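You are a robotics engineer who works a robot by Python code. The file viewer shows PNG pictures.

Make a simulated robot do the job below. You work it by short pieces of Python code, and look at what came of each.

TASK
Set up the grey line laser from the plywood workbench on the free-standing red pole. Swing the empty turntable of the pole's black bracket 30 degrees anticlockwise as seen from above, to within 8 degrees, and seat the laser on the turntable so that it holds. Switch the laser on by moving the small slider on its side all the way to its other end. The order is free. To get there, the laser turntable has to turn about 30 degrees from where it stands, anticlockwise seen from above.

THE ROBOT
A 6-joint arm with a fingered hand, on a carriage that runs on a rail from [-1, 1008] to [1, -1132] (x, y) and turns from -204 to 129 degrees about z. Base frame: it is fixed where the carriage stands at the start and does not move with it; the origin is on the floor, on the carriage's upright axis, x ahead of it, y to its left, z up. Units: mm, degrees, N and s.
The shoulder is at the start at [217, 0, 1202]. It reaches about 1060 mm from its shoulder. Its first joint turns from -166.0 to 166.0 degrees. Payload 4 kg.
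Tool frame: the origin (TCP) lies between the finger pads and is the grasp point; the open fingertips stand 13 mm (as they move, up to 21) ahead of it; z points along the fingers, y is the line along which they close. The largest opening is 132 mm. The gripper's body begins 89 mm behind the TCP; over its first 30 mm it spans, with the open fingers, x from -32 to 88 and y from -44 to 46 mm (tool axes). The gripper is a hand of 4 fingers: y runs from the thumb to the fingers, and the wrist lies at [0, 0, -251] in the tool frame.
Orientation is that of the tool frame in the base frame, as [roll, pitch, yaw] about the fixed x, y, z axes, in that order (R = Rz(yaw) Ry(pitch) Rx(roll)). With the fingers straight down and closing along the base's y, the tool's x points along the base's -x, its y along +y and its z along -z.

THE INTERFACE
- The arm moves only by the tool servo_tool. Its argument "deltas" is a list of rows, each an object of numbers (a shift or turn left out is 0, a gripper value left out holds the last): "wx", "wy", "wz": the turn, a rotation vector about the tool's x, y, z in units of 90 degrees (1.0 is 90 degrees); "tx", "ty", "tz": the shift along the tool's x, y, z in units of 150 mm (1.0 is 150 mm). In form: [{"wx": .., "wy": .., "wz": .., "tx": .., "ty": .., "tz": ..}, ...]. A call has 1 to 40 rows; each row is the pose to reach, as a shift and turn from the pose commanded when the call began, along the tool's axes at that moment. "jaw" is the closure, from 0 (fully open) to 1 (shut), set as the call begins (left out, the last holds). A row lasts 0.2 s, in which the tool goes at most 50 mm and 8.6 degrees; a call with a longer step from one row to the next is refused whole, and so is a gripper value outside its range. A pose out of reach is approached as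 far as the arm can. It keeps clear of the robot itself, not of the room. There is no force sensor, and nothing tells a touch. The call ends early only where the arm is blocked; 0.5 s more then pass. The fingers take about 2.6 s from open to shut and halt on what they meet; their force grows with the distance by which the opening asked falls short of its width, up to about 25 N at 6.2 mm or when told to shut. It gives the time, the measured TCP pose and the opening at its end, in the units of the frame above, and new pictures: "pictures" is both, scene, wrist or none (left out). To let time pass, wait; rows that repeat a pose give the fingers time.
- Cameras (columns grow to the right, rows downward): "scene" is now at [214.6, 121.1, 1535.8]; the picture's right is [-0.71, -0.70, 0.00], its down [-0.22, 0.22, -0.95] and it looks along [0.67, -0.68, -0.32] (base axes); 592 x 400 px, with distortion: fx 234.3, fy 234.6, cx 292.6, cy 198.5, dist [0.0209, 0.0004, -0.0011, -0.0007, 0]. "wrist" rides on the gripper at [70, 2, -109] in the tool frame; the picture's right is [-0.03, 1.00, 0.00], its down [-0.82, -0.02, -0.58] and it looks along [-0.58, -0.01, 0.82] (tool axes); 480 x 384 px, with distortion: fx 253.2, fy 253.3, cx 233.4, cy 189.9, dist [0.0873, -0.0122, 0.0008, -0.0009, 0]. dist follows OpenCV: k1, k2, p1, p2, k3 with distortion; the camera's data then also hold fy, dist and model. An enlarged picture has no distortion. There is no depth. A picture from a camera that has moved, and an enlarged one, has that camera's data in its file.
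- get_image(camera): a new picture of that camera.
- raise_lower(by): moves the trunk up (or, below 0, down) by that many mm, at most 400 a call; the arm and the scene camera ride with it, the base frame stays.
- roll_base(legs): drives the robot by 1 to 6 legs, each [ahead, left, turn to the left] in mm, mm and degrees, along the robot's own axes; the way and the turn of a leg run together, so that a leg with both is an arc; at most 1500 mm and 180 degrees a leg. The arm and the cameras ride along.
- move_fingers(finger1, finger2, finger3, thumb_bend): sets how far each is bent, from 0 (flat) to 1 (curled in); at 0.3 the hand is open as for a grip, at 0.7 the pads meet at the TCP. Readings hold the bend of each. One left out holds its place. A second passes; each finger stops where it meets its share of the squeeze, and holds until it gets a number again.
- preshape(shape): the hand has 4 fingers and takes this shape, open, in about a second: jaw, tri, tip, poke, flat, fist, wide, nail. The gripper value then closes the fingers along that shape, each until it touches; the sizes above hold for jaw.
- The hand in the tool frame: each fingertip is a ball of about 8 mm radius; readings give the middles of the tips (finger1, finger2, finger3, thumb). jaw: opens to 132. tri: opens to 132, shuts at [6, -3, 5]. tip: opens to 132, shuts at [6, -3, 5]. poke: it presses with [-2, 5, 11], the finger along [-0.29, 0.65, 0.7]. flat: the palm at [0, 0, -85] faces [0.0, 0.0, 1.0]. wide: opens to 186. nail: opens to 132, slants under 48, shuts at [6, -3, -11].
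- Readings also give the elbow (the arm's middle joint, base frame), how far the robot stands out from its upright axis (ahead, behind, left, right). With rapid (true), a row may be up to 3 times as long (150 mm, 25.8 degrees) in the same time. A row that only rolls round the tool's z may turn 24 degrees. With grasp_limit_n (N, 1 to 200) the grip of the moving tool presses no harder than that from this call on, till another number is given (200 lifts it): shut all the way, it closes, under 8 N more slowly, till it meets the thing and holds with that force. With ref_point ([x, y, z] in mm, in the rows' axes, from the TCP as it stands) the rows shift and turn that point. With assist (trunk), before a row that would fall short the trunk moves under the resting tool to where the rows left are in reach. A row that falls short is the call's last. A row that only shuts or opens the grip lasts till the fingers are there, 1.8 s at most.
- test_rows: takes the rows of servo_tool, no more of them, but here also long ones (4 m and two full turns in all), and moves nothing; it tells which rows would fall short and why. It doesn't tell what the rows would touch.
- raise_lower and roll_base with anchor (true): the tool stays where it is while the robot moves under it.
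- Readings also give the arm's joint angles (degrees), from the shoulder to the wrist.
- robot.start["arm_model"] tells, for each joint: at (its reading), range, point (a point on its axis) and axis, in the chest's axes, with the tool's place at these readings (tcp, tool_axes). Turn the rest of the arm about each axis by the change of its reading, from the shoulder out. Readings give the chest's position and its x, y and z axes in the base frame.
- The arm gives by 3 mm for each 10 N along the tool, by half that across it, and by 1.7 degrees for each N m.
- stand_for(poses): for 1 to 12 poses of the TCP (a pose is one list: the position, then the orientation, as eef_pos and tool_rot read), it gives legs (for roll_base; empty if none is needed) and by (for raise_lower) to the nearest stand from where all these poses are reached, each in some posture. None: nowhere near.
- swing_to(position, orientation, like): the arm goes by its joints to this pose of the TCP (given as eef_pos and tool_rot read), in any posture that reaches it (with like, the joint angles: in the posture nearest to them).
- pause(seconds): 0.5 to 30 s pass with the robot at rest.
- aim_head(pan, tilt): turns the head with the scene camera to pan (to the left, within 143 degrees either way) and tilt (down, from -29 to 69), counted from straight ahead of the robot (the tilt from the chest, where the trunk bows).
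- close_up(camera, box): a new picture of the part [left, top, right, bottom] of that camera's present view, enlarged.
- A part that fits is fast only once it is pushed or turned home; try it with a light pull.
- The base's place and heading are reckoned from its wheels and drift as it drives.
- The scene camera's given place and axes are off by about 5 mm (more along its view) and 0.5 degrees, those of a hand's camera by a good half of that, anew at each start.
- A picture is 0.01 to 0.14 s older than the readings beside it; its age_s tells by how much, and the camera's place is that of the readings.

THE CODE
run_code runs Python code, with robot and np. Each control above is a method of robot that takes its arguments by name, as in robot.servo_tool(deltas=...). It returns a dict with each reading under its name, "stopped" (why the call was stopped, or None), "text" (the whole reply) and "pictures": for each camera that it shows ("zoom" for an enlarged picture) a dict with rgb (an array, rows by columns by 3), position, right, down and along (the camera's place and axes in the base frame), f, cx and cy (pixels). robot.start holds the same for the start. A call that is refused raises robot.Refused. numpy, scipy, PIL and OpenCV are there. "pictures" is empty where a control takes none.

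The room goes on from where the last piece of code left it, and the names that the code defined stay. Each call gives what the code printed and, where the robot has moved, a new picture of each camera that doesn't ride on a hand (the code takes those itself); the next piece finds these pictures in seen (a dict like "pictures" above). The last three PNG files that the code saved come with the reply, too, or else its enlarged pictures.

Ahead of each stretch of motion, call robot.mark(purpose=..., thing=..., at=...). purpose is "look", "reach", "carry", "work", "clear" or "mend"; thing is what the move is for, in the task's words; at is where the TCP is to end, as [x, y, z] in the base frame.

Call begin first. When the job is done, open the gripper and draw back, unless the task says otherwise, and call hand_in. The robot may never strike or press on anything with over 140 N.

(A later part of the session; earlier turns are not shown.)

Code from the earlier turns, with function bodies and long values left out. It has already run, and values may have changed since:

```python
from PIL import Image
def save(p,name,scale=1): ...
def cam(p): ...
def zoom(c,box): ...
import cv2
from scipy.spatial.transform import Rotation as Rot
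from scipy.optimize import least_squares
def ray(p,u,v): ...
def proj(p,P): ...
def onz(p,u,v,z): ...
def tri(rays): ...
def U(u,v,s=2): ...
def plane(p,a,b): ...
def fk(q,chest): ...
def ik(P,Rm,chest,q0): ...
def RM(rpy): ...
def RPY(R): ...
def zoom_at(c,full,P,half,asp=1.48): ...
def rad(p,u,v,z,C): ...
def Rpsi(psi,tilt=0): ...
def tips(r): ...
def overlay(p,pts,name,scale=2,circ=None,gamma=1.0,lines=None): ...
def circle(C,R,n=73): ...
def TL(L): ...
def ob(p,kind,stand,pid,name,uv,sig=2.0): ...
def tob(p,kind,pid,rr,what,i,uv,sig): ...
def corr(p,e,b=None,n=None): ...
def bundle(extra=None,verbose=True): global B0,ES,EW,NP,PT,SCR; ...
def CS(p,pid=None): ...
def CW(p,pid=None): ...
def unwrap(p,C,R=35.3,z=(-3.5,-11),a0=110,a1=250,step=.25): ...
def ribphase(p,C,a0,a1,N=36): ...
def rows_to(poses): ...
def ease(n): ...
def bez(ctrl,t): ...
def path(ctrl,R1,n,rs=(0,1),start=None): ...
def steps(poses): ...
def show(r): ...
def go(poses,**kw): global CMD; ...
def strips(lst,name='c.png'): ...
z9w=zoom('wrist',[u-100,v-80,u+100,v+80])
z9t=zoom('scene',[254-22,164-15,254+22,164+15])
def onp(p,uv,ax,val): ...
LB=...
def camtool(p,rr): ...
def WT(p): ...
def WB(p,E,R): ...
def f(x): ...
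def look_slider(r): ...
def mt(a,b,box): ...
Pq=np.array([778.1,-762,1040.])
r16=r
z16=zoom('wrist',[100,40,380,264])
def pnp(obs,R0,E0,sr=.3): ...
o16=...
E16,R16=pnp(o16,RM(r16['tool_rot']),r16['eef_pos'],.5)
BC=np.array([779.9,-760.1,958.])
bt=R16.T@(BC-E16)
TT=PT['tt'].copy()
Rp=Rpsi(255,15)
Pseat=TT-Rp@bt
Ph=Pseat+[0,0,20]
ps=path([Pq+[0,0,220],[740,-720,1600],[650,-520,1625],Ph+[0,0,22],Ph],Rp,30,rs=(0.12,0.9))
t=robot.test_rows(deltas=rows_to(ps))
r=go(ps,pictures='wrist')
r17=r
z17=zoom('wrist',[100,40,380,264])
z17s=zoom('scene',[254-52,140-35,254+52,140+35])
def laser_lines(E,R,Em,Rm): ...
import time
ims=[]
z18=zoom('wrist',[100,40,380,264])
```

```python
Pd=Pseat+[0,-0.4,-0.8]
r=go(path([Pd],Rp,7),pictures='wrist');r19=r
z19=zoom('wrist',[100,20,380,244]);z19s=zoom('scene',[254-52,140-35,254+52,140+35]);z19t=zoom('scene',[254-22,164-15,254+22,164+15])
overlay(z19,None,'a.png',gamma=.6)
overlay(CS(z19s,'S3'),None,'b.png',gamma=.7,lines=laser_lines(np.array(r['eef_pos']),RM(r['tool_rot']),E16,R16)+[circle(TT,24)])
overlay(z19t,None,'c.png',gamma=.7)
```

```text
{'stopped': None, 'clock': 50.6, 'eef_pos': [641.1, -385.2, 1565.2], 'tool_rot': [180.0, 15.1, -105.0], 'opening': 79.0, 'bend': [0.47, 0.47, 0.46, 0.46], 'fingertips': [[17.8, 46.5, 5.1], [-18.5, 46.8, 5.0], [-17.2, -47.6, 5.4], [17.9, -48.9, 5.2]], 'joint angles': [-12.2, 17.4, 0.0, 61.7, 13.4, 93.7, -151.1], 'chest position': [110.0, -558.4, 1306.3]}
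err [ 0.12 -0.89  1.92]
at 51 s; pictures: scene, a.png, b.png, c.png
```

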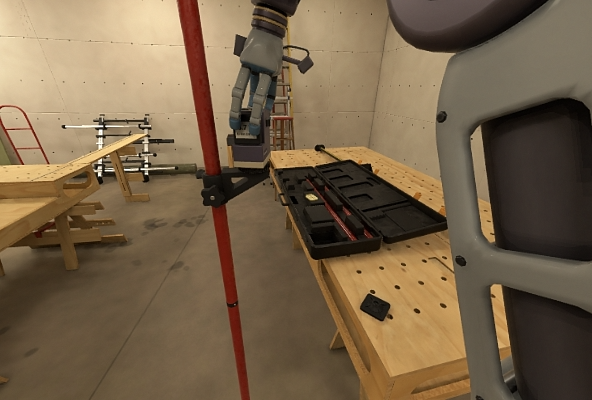

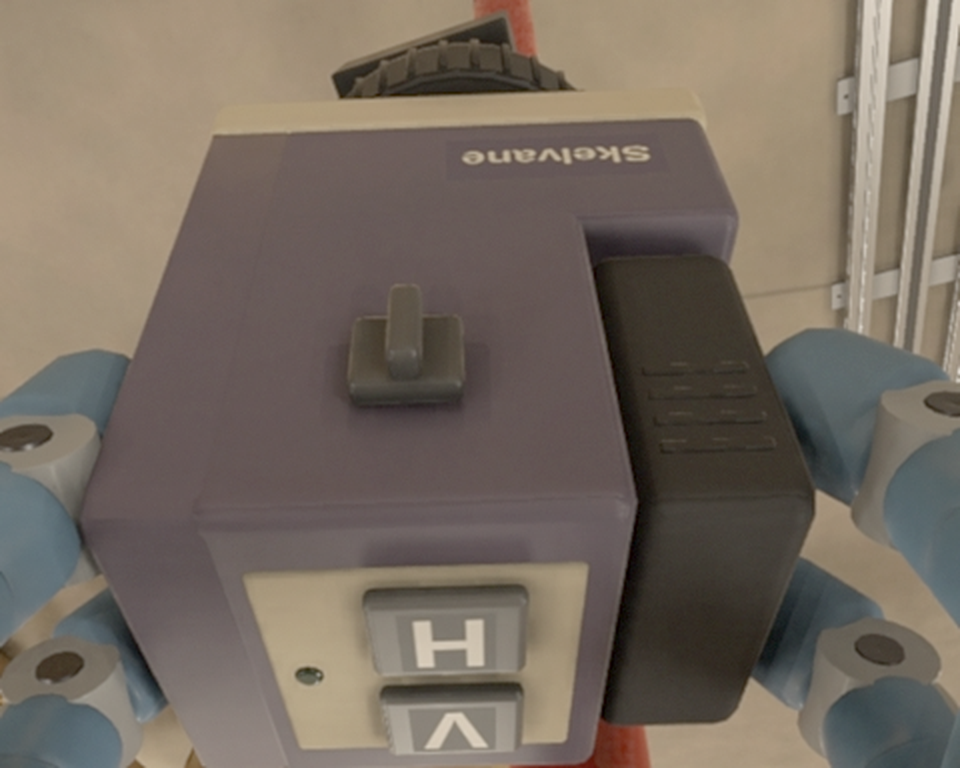

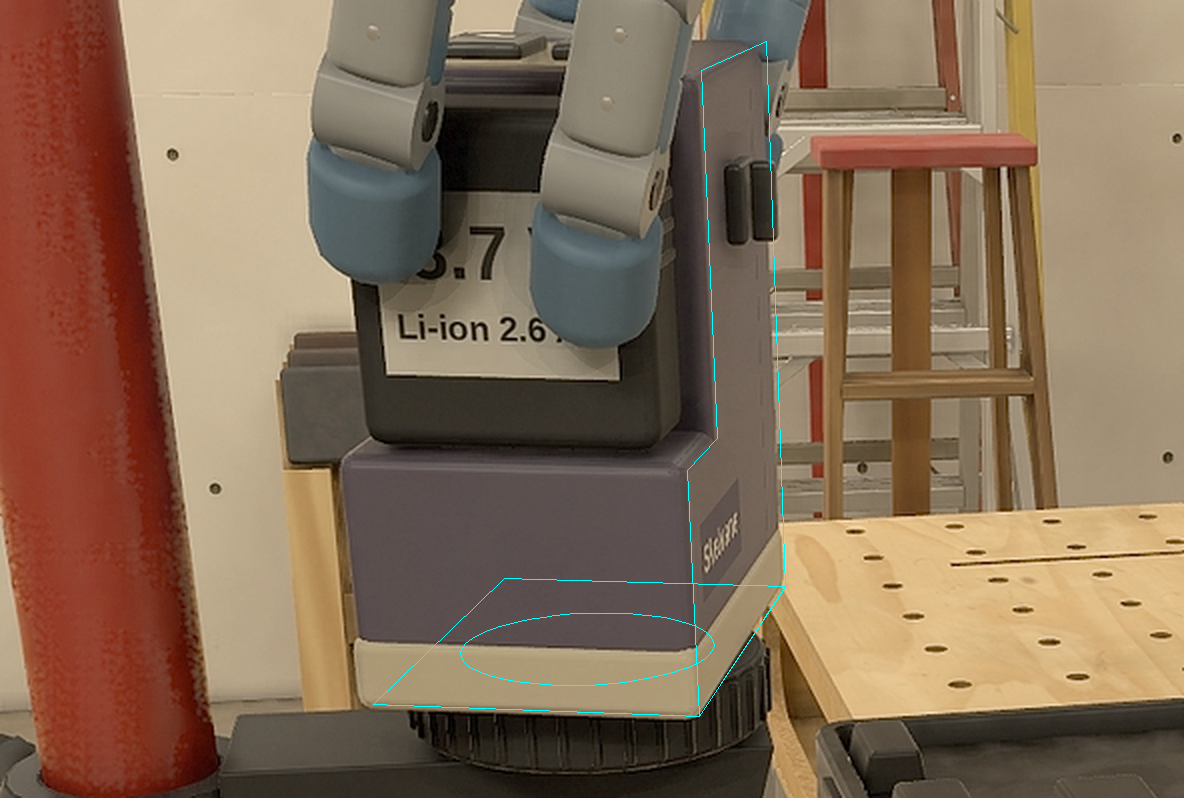

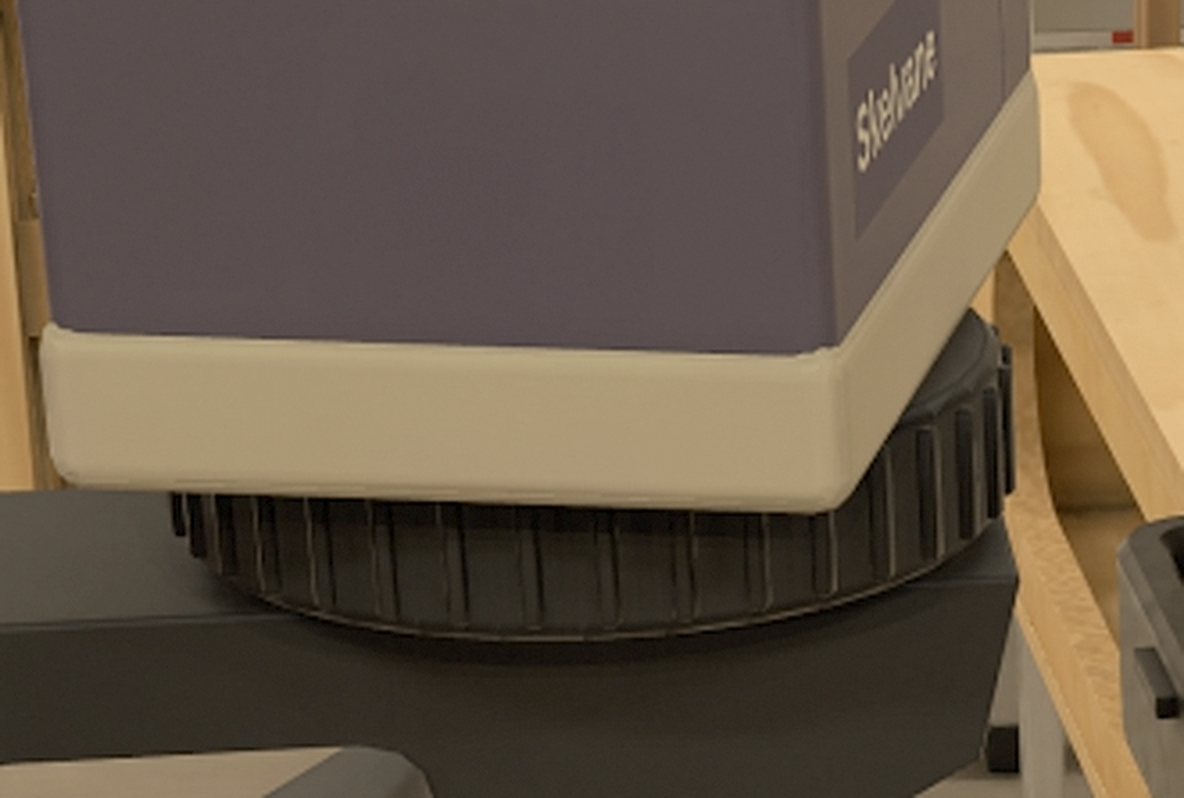

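```python
d=mt(z17s,z19s,(365,195,500,285));print(d)
def corner(p,uv):
    g=cv2.cvtColor(p['rgb'],cv2.COLOR_RGB2GRAY).astype(np.float32);c=np.array([[U(*uv)]],np.float32)
    return cv2.cornerSubPix(g,c,(3,3),(-1,-1),(3,40,.001))[0,0]
a=corner(z17s,(372,267));b=corner(z19s,(387,376));print(a,b)
E17=np.array(r17['eef_pos']);R17=RM(r17['tool_rot'])
Pc=((np.array([800.2,-717.3,1016.5])-E16)@R16)@R17.T+E17;print(Pc)
def atx(p,uv,x):
    o,d=ray(CS(p,'S3'),*uv);return o+d*(x-o[0])/d[0]
print(atx(z17s,a,Pc[0]),atx(z19s,b,Pc[0]))
strips([(CS(z9t,'S3'),110,250),(CS(z19t,'S3'),110,250)])
```

```text
(14.5, 109.0, 0.95)
[185.51 132.73] [192.98 186.71]
[ 605.23 -352.08 1559.24]
[ 605.23 -351.65 1557.71] [ 605.23 -352.5  1540.13]
at 51 s; pictures: c.png
```

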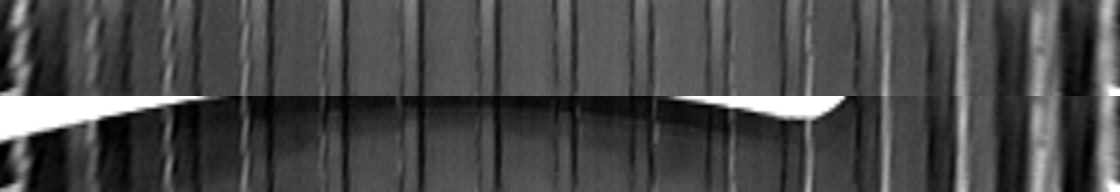

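```python
Pu=Pd+[0,0,5.2]
robot.mark(purpose='work',thing='line laser (light pull to check its seat)',at=Pu.tolist())
r=go(path([Pu],Rp,3),pictures='wrist');r20=r
z20=zoom('wrist',[100,20,380,244]);z20t=zoom('scene',[254-22,164-15,254+22,164+15])
overlay(z20,None,'a.png',gamma=.6);overlay(z20t,None,'b.png',gamma=.7)
for n,b in[('laser corner',(740,300,900,480)),('logo',(840,10,950,200)),('bracket',(900,520,1060,700))]: print(n,mt(z19t,z20t,b))
for n,b in[('slider',(335,275,475,415)),('logo',(450,135,660,180)),('disc',(330,10,600,88))]: print(n,mt(z19,z20,b))
```

```text
{'stopped': None, 'clock': 51.6, 'eef_pos': [641.6, -383.3, 1568.6], 'tool_rot': [-179.9, 15.0, -105.0], 'opening': 79.0, 'bend': [0.47, 0.47, 0.46, 0.46], 'fingertips': [[17.8, 46.5, 5.1], [-18.5, 46.8, 5.0], [-17.2, -47.6, 5.4], [17.9, -48.9, 5.2]], 'joint angles': [-12.2, 17.7, 0.0, 60.8, 13.3, 94.3, -150.9], 'chest position': [110.2, -558.3, 1306.2]}
err [0.62 1.01 0.12]
laser corner (-2.5, -34.5, 1.0)
logo (-19.0, -10.0, 0.45)
bracket (0.5, 0.0, 1.0)
slider (0.5, -1.5, 0.98)
logo (-1.0, -0.5, 0.99)
disc (3.5, -7.0, 0.99)
at 52 s; pictures: scene, a.png, b.png
```

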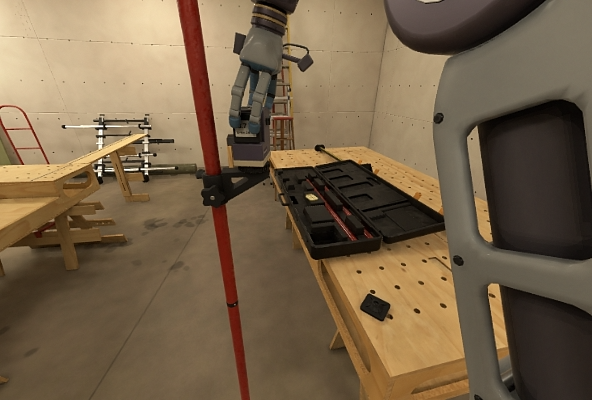

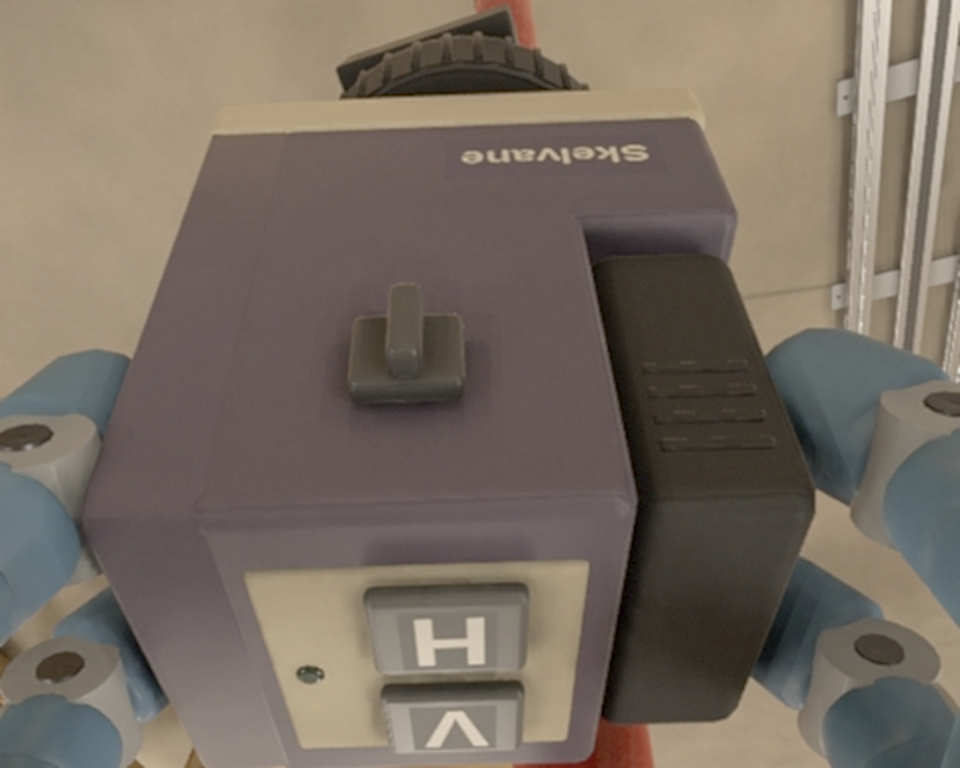

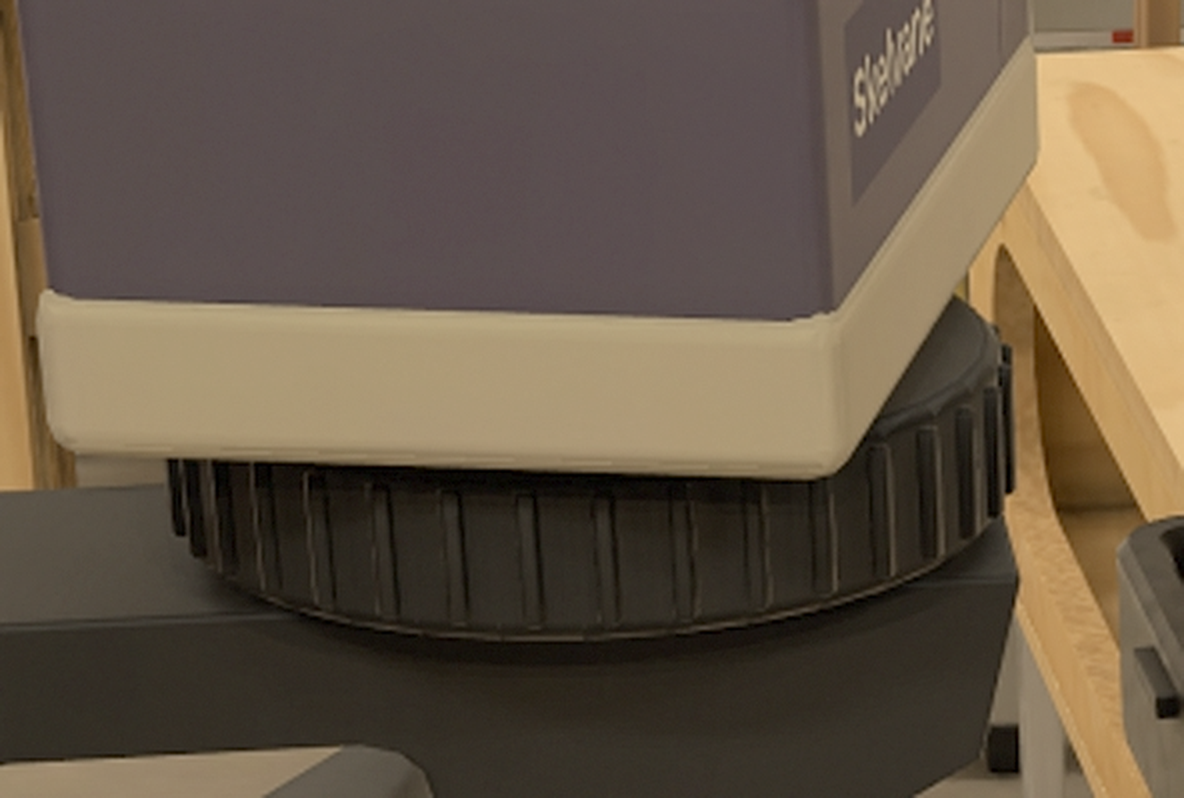

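```python
robot.mark(purpose='mend',thing='line laser (seat it again, ease the grip on its battery)',at=Pd.tolist())
r=go(path([Pd],Rp,3)+[(Pd,Rp)]*3,jaw=1.0,grasp_limit_n=11,pictures='wrist');r21=r
z21=zoom('wrist',[100,20,380,244]);z21t=zoom('scene',[254-22,164-15,254+22,164+15])
overlay(z21,None,'a.png',gamma=.6);overlay(z21t,None,'b.png',gamma=.7)
def cmp(z,zt):
    for n,b in[('laser corner',(740,300,900,480)),('bracket',(900,520,1060,700))]: print(n,mt(z19t,zt,b))
    for n,b in[('slider',(335,275,475,415)),('logo',(450,135,660,180)),('H',(360,580,535,680)),('batt',(635,350,780,460)),('disc',(330,10,600,88))]: print(n,mt(z19,z,b))
cmp(z21,z21t)
```

```text
{'stopped': None, 'clock': 53.2, 'eef_pos': [641.2, -384.3, 1564.9], 'tool_rot': [180.0, 15.2, -105.1], 'opening': 80.2, 'bend': [0.46, 0.46, 0.45, 0.46], 'fingertips': [[18.8, 47.3, 4.6], [-18.4, 47.2, 5.9], [-18.4, -49.2, 5.0], [17.9, -48.9, 5.2]], 'joint angles': [-12.2, 17.6, 0.0, 61.5, 13.4, 93.9, -151.0], 'chest position': [110.1, -558.4, 1306.3]}
err [0.22 0.01 1.62]
laser corner (-2.5, -0.5, 1.0)
bracket (0.0, 0.0, 1.0)
slider (-1.0, -1.0, 0.98)
logo (-0.5, 0.0, 1.0)
H (-1.0, -1.5, 1.0)
batt (0.5, 1.5, 0.84)
disc (-0.5, -0.5, 1.0)
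at 53 s; pictures: scene, a.png, b.png
```

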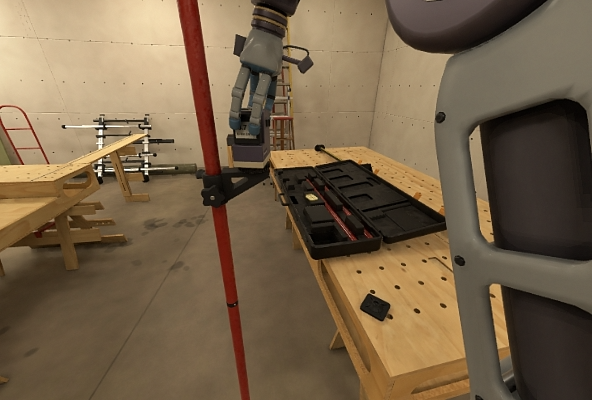

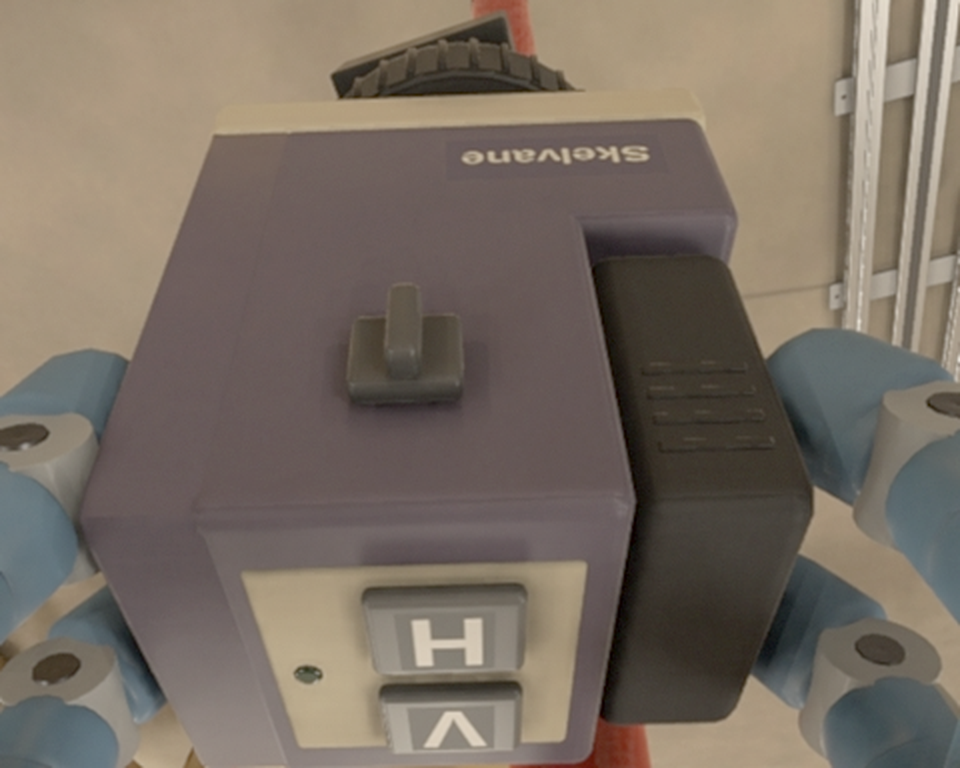

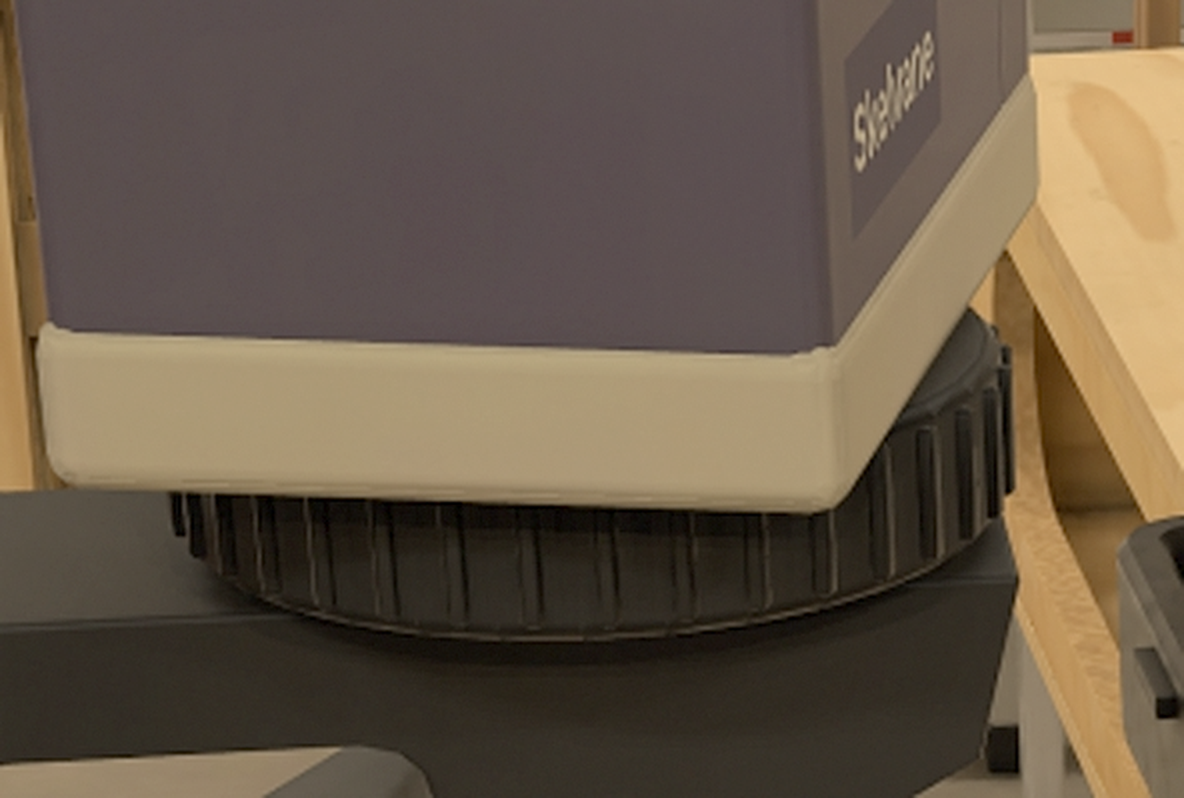

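```python
for i in range(4):
    rr=robot.pause(seconds=0.55)
    p=robot.get_image(camera='wrist')['pictures']['wrist']
    print(rr['clock'],rr['opening'],p['rgb'][216:219,189:192].reshape(-1,3).mean(0))
z22=zoom('wrist',[100,20,380,244]);z22b=zoom('wrist',[245,75,365,245])
z22s=zoom('scene',[254-34,128-23,254+34,128+23])
overlay(z22b,None,'a.png',gamma=.5);overlay(z22s,None,'b.png',gamma=.6);overlay(z9w,None,'c.png',gamma=.5)
```

```text
53.8 80.2 [44.78 43.22 27.22]
54.4 80.2 [46.67 44.   27.11]
55.0 80.2 [49.89 46.89 30.11]
55.6 80.2 [54.22 52.22 33.33]
at 56 s; pictures: scene, a.png, b.png, c.png
```

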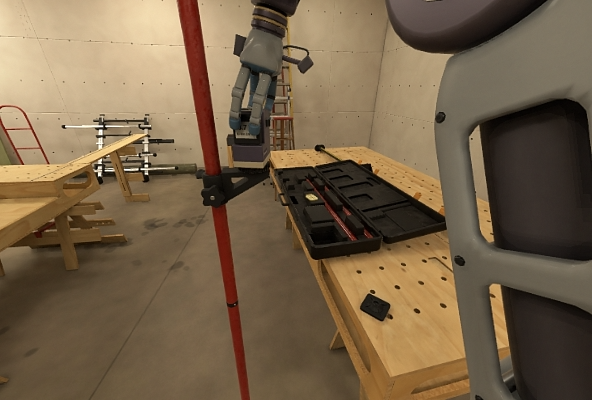

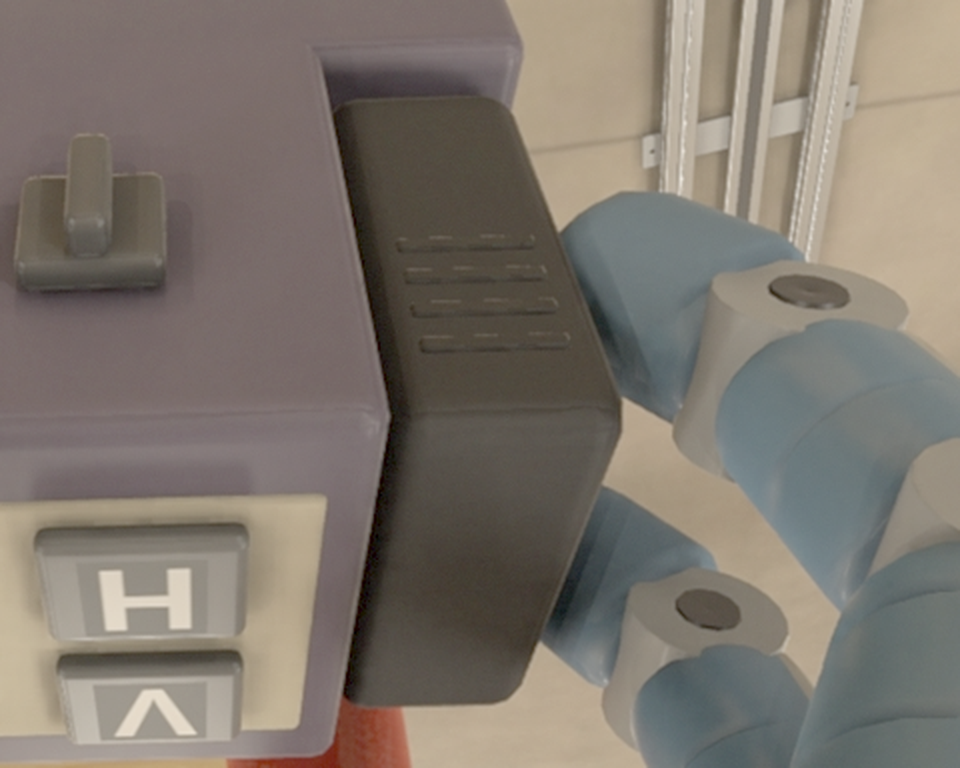

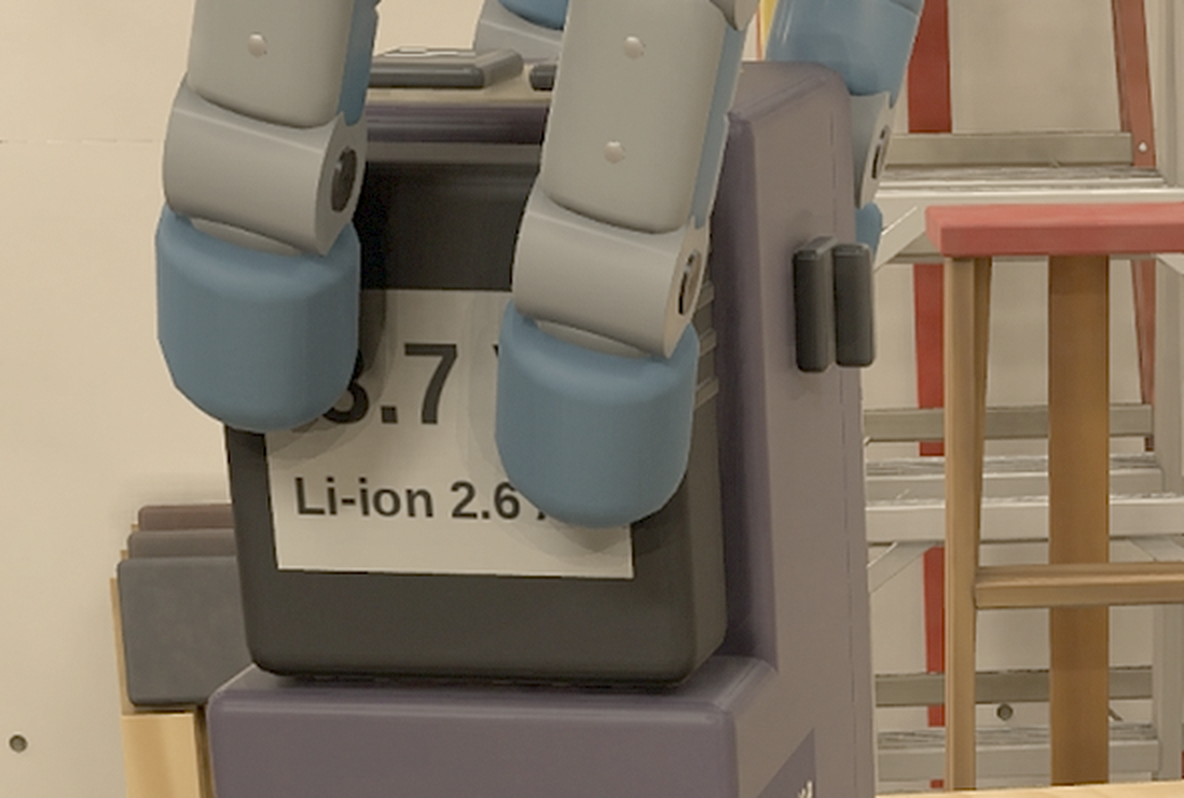

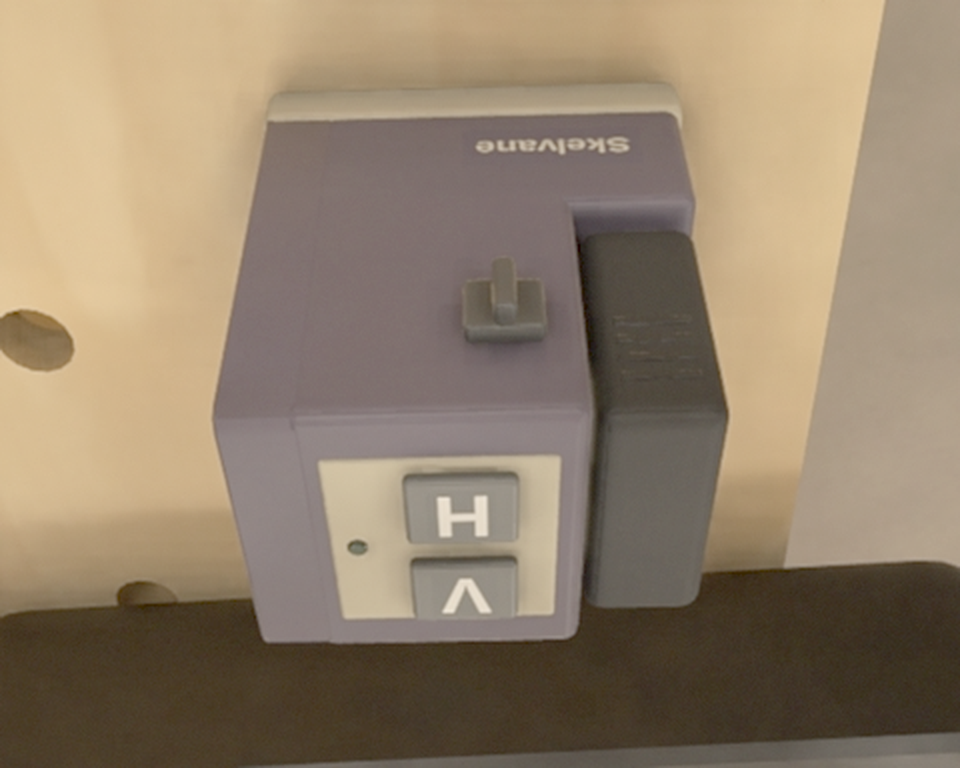

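```python
r=go([(Pd+[0,0,1],Rp),(Pd+[0,0,2],Rp)]+[(Pd+[0,0,2],Rp)]*3,jaw=0.22,pictures='wrist');r23=r
z23=zoom('wrist',[100,20,380,244]);z23t=zoom('scene',[254-22,164-15,254+22,164+15]);z23s=zoom('scene',[254-34,128-23,254+34,128+23])
overlay(z23,None,'a.png',gamma=.6);overlay(z23t,None,'b.png',gamma=.7);overlay(z23s,None,'c.png',gamma=.6)
cmp(z23,z23t)
```

```text
{'stopped': None, 'clock': 57.0, 'eef_pos': [641.3, -384.3, 1564.7], 'tool_rot': [-179.9, 15.1, -105.0], 'opening': 102.5, 'bend': [0.39, 0.39, 0.39, 0.39], 'fingertips': [[17.9, 59.0, 4.9], [-18.6, 59.3, 6.3], [-17.3, -59.3, 4.6], [18.3, -60.3, 5.6]], 'joint angles': [-12.2, 17.4, 0.0, 61.7, 13.3, 93.6, -151.1], 'chest position': [110.0, -558.4, 1306.3]}
err [ 0.32  0.01 -0.58]
laser corner (-2.0, -1.0, 1.0)
bracket (0.0, 0.0, 1.0)
slider (-3.0, 0.0, 0.98)
logo (1.0, 1.0, 0.98)
H (-5.0, -0.5, 0.99)
batt (-3.0, -2.0, 0.7)
disc (1.5, -0.5, 1.0)
at 57 s; pictures: scene, a.png, b.png, c.png
```

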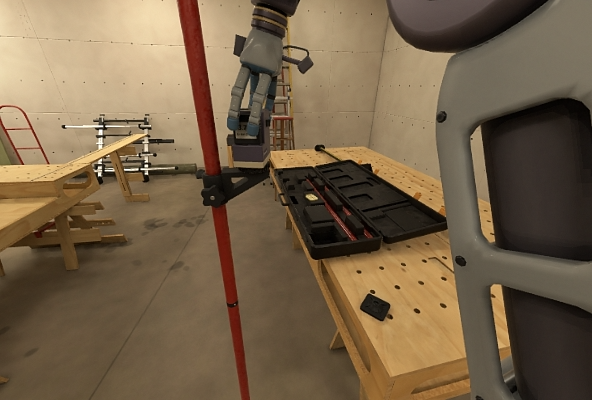

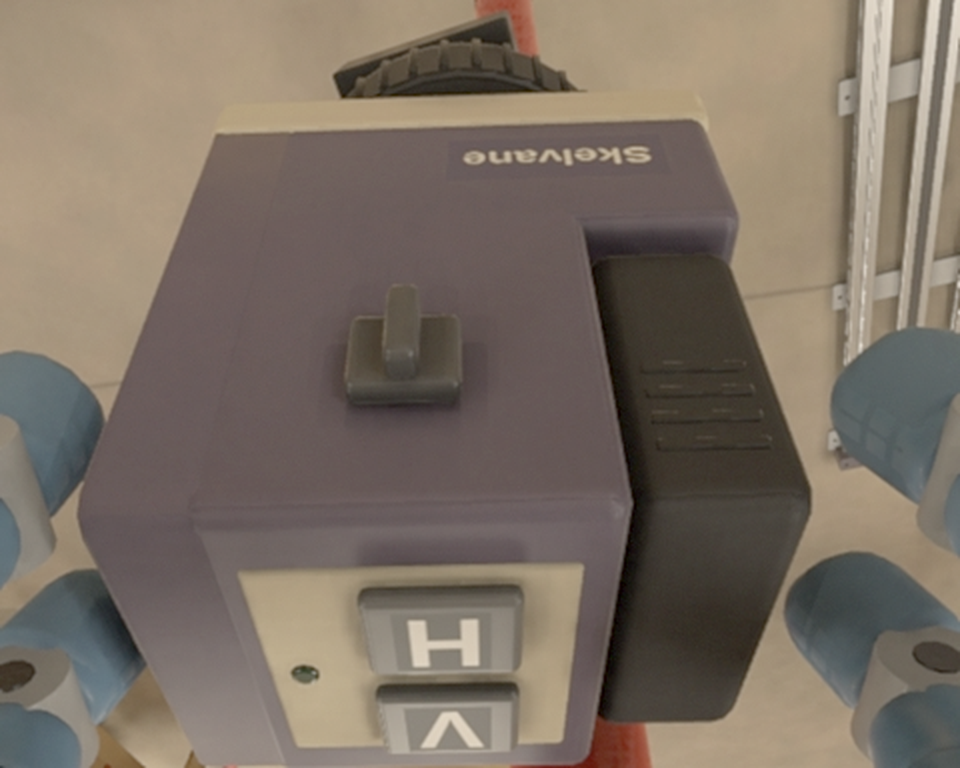

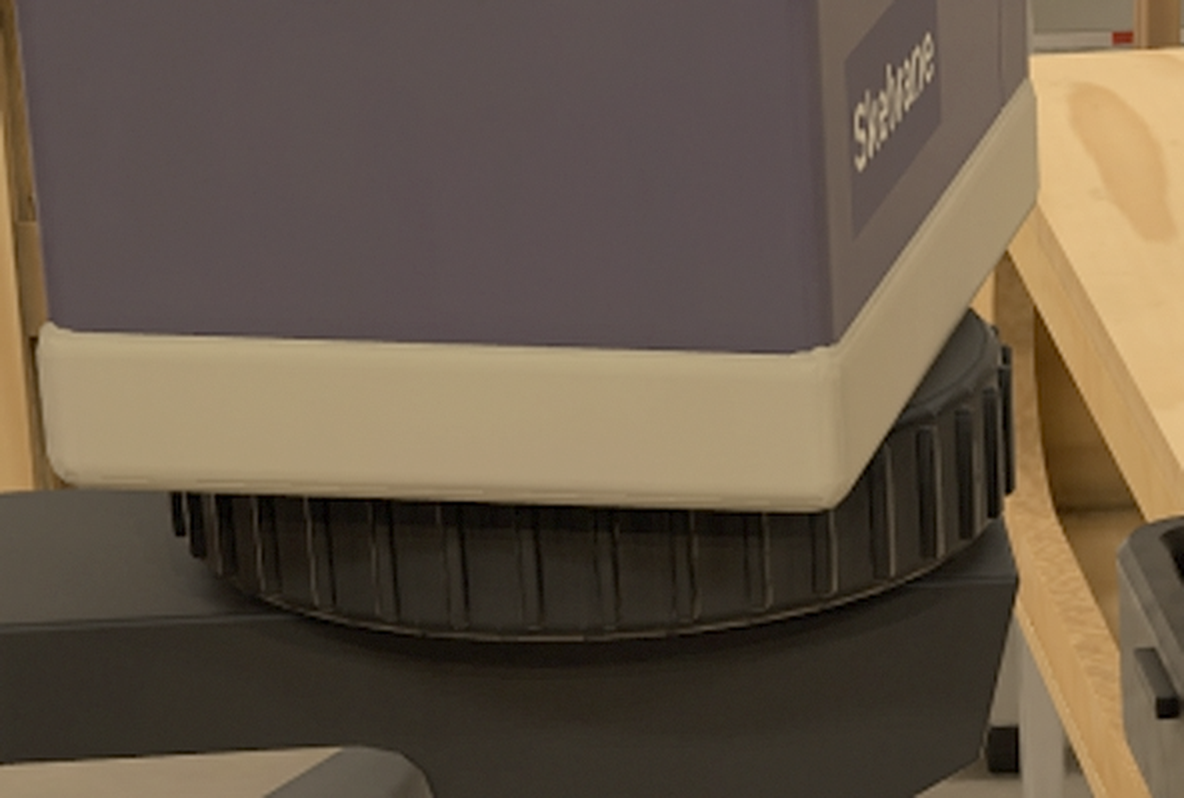

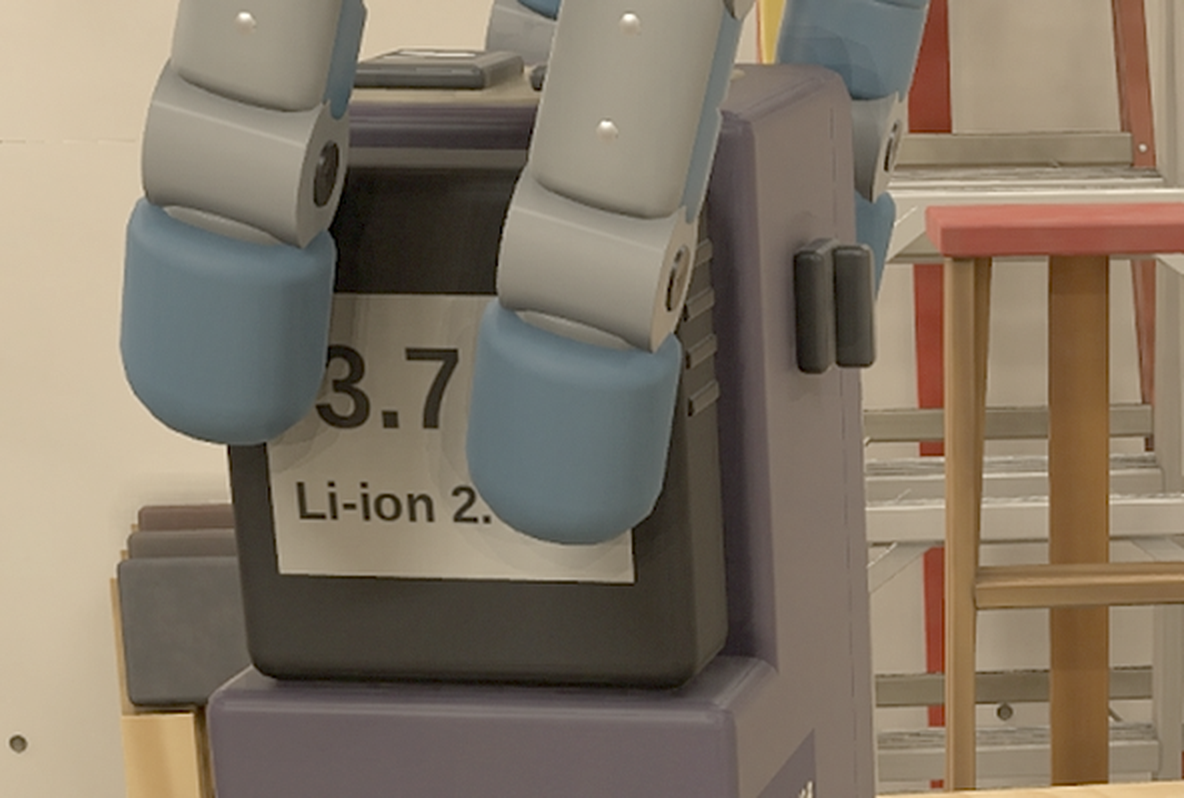

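```python
Pn=Pd+[0,0,2]
robot.mark(purpose='mend',thing='line laser (check its seat with a light pull)',at=(Pn+[0,0,2]).tolist())
r=go([(Pn,Rp)],jaw=1.0,grasp_limit_n=10)
r=go([(Pn,Rp)]*3)
z24=zoom('wrist',[100,20,380,244]);z24t=zoom('scene',[254-22,164-15,254+22,164+15]);cmp(z24,z24t)
r=go(path([Pn+[0,0,2.0]],Rp,3),pictures='wrist');r25=r
z25=zoom('wrist',[100,20,380,244]);z25t=zoom('scene',[254-22,164-15,254+22,164+15]);cmp(z25,z25t)
overlay(z25,None,'a.png',gamma=.6);overlay(z25t,None,'b.png',gamma=.7)
```

```text
{'stopped': None, 'clock': 58.8, 'eef_pos': [641.3, -384.2, 1564.6], 'tool_rot': [-179.8, 15.0, -105.0], 'opening': 80.9, 'bend': [0.46, 0.46, 0.45, 0.45], 'fingertips': [[17.7, 46.3, 5.3], [-18.1, 47.4, 4.9], [-18.0, -49.9, 4.8], [18.3, -50.4, 6.5]], 'joint angles': [-12.2, 17.4, 0.0, 61.8, 13.3, 93.6, -151.1], 'chest position': [110.0, -558.3, 1306.3]}
err [ 0.32  0.11 -0.68]
{'stopped': None, 'clock': 59.5, 'eef_pos': [641.3, -384.2, 1564.6], 'tool_rot': [-179.8, 15.0, -105.0], 'opening': 80.9, 'bend': [0.46, 0.46, 0.45, 0.45], 'fingertips': [[17.7, 46.3, 5.3], [-18.1, 47.4, 4.9], [-18.0, -49.9, 4.8], [18.3, -50.4, 6.5]], 'joint angles': [-12.2, 17.4, 0.0, 61.8, 13.3, 93.6, -151.1], 'chest position': [110.0, -558.4, 1306.3]}
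err [ 0.32  0.11 -0.68]
laser corner (-1.0, -1.5, 1.0)
bracket (0.0, 0.0, 1.0)
slider (-4.0, 0.0, 0.98)
logo (1.0, 1.0, 0.98)
H (-6.0, 0.0, 1.0)
batt (-0.5, 4.5, 0.77)
disc (2.0, 0.0, 1.0)
{'stopped': None, 'clock': 60.2, 'eef_pos': [641.7, -384.1, 1565.0], 'tool_rot': [-179.9, 15.0, -105.0], 'opening': 80.8, 'bend': [0.46, 0.46, 0.45, 0.45], 'fingertips': [[17.7, 46.3, 5.3], [-18.1, 47.4, 4.9], [-18.0, -49.9, 4.8], [18.3, -50.4, 6.5]], 'joint angles': [-12.2, 17.5, 0.0, 61.5, 13.3, 93.8, -151.0], 'chest position': [110.3, -558.3, 1306.2]}
err [ 0.72  0.21 -2.28]
laser corner (-2.0, -5.5, 0.99)
bracket (0.5, 0.0, 1.0)
slider (-3.5, -1.5, 0.98)
logo (0.5, 0.0, 0.99)
H (-5.5, -2.0, 0.99)
batt (0.0, 4.0, 0.76)
disc (3.0, -2.0, 1.0)
at 60 s; pictures: scene, a.png, b.png
```

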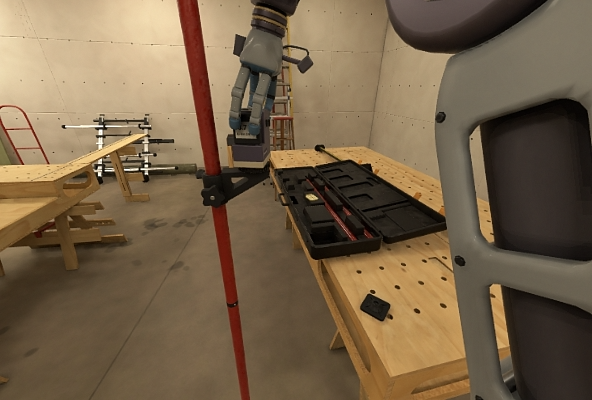

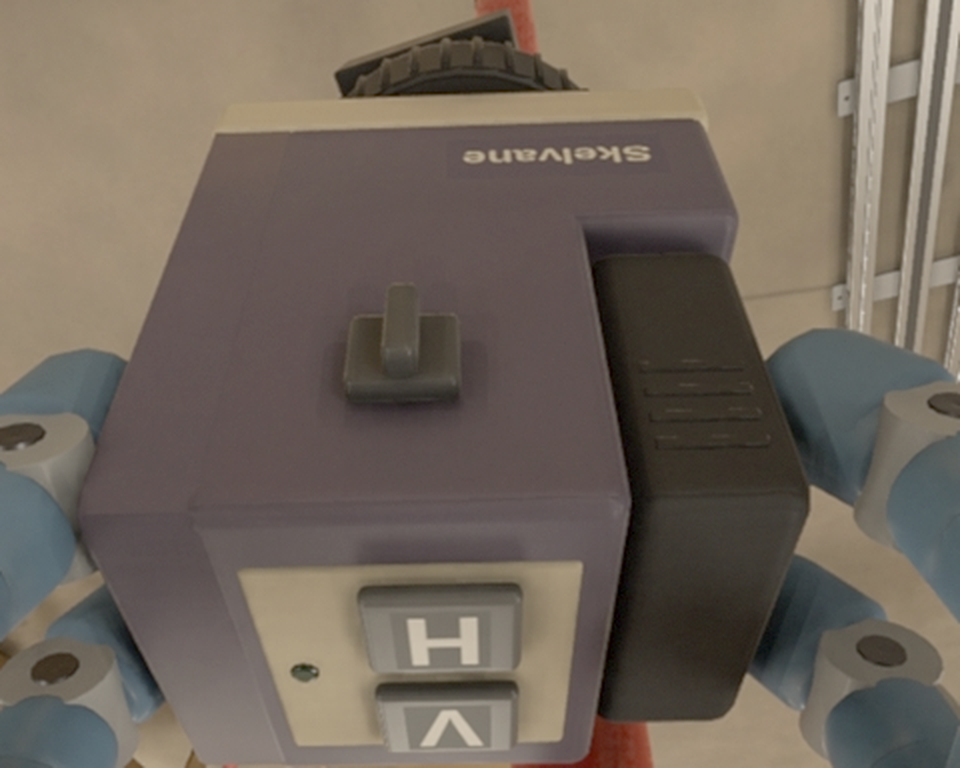

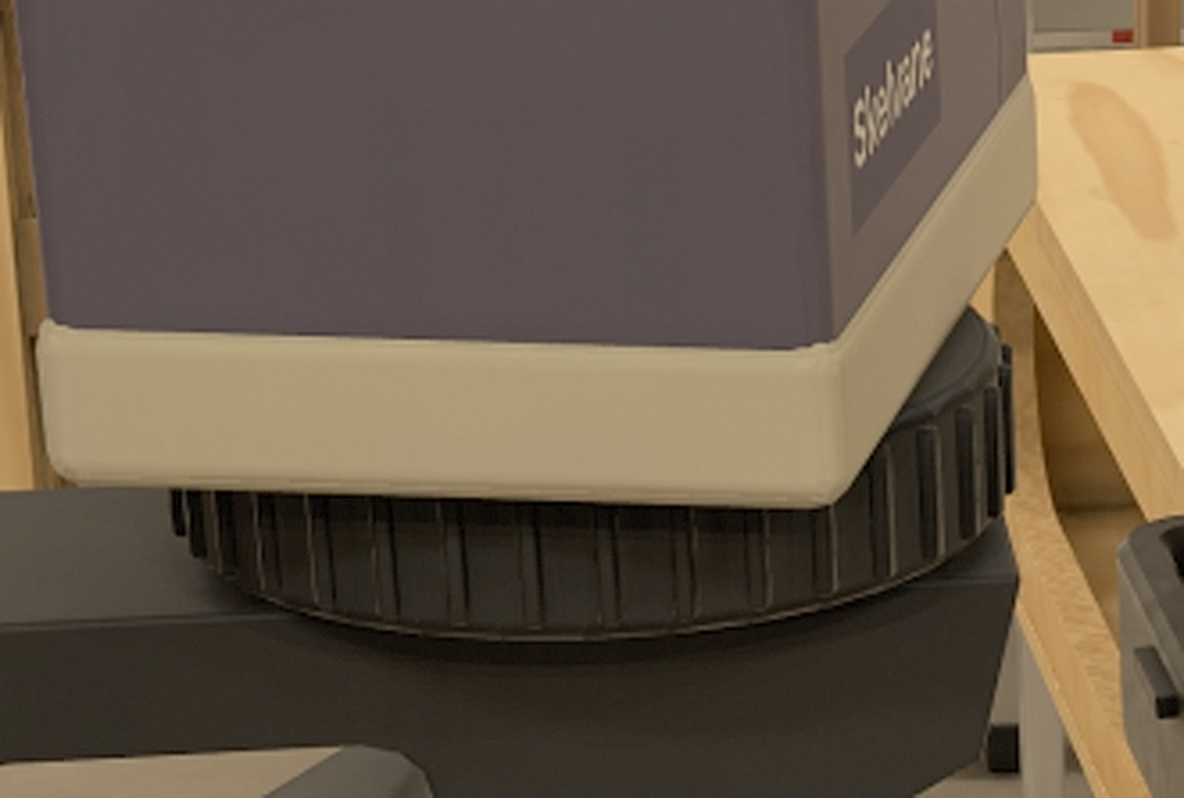

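```python
r=go(path([Pn+[0,0,3.2]],Rp,2),pictures='wrist');r26=r
z26=zoom('wrist',[100,20,380,244]);z26t=zoom('scene',[254-22,164-15,254+22,164+15]);cmp(z26,z26t)
overlay(z26,None,'a.png',gamma=.6);overlay(z26t,None,'b.png',gamma=.7)
```

```text
{'stopped': None, 'clock': 60.8, 'eef_pos': [642.0, -382.7, 1566.4], 'tool_rot': [-179.9, 15.0, -105.0], 'opening': 80.8, 'bend': [0.46, 0.46, 0.45, 0.45], 'fingertips': [[17.7, 46.3, 5.3], [-18.1, 47.4, 4.9], [-18.2, -51.0, 6.4], [18.3, -50.4, 6.5]], 'joint angles': [-12.3, 17.7, 0.0, 61.1, 13.3, 94.0, -150.9], 'chest position': [110.2, -558.3, 1306.2]}
err [ 1.02  1.61 -2.08]
laser corner (-5.5, -23.0, 0.99)
bracket (0.5, 0.0, 1.0)
slider (-3.5, -1.5, 0.98)
logo (1.0, -0.5, 0.98)
H (-5.5, -2.5, 0.99)
batt (0.0, 4.0, 0.76)
disc (2.5, -6.5, 1.0)
at 61 s; pictures: scene, a.png, b.png
```

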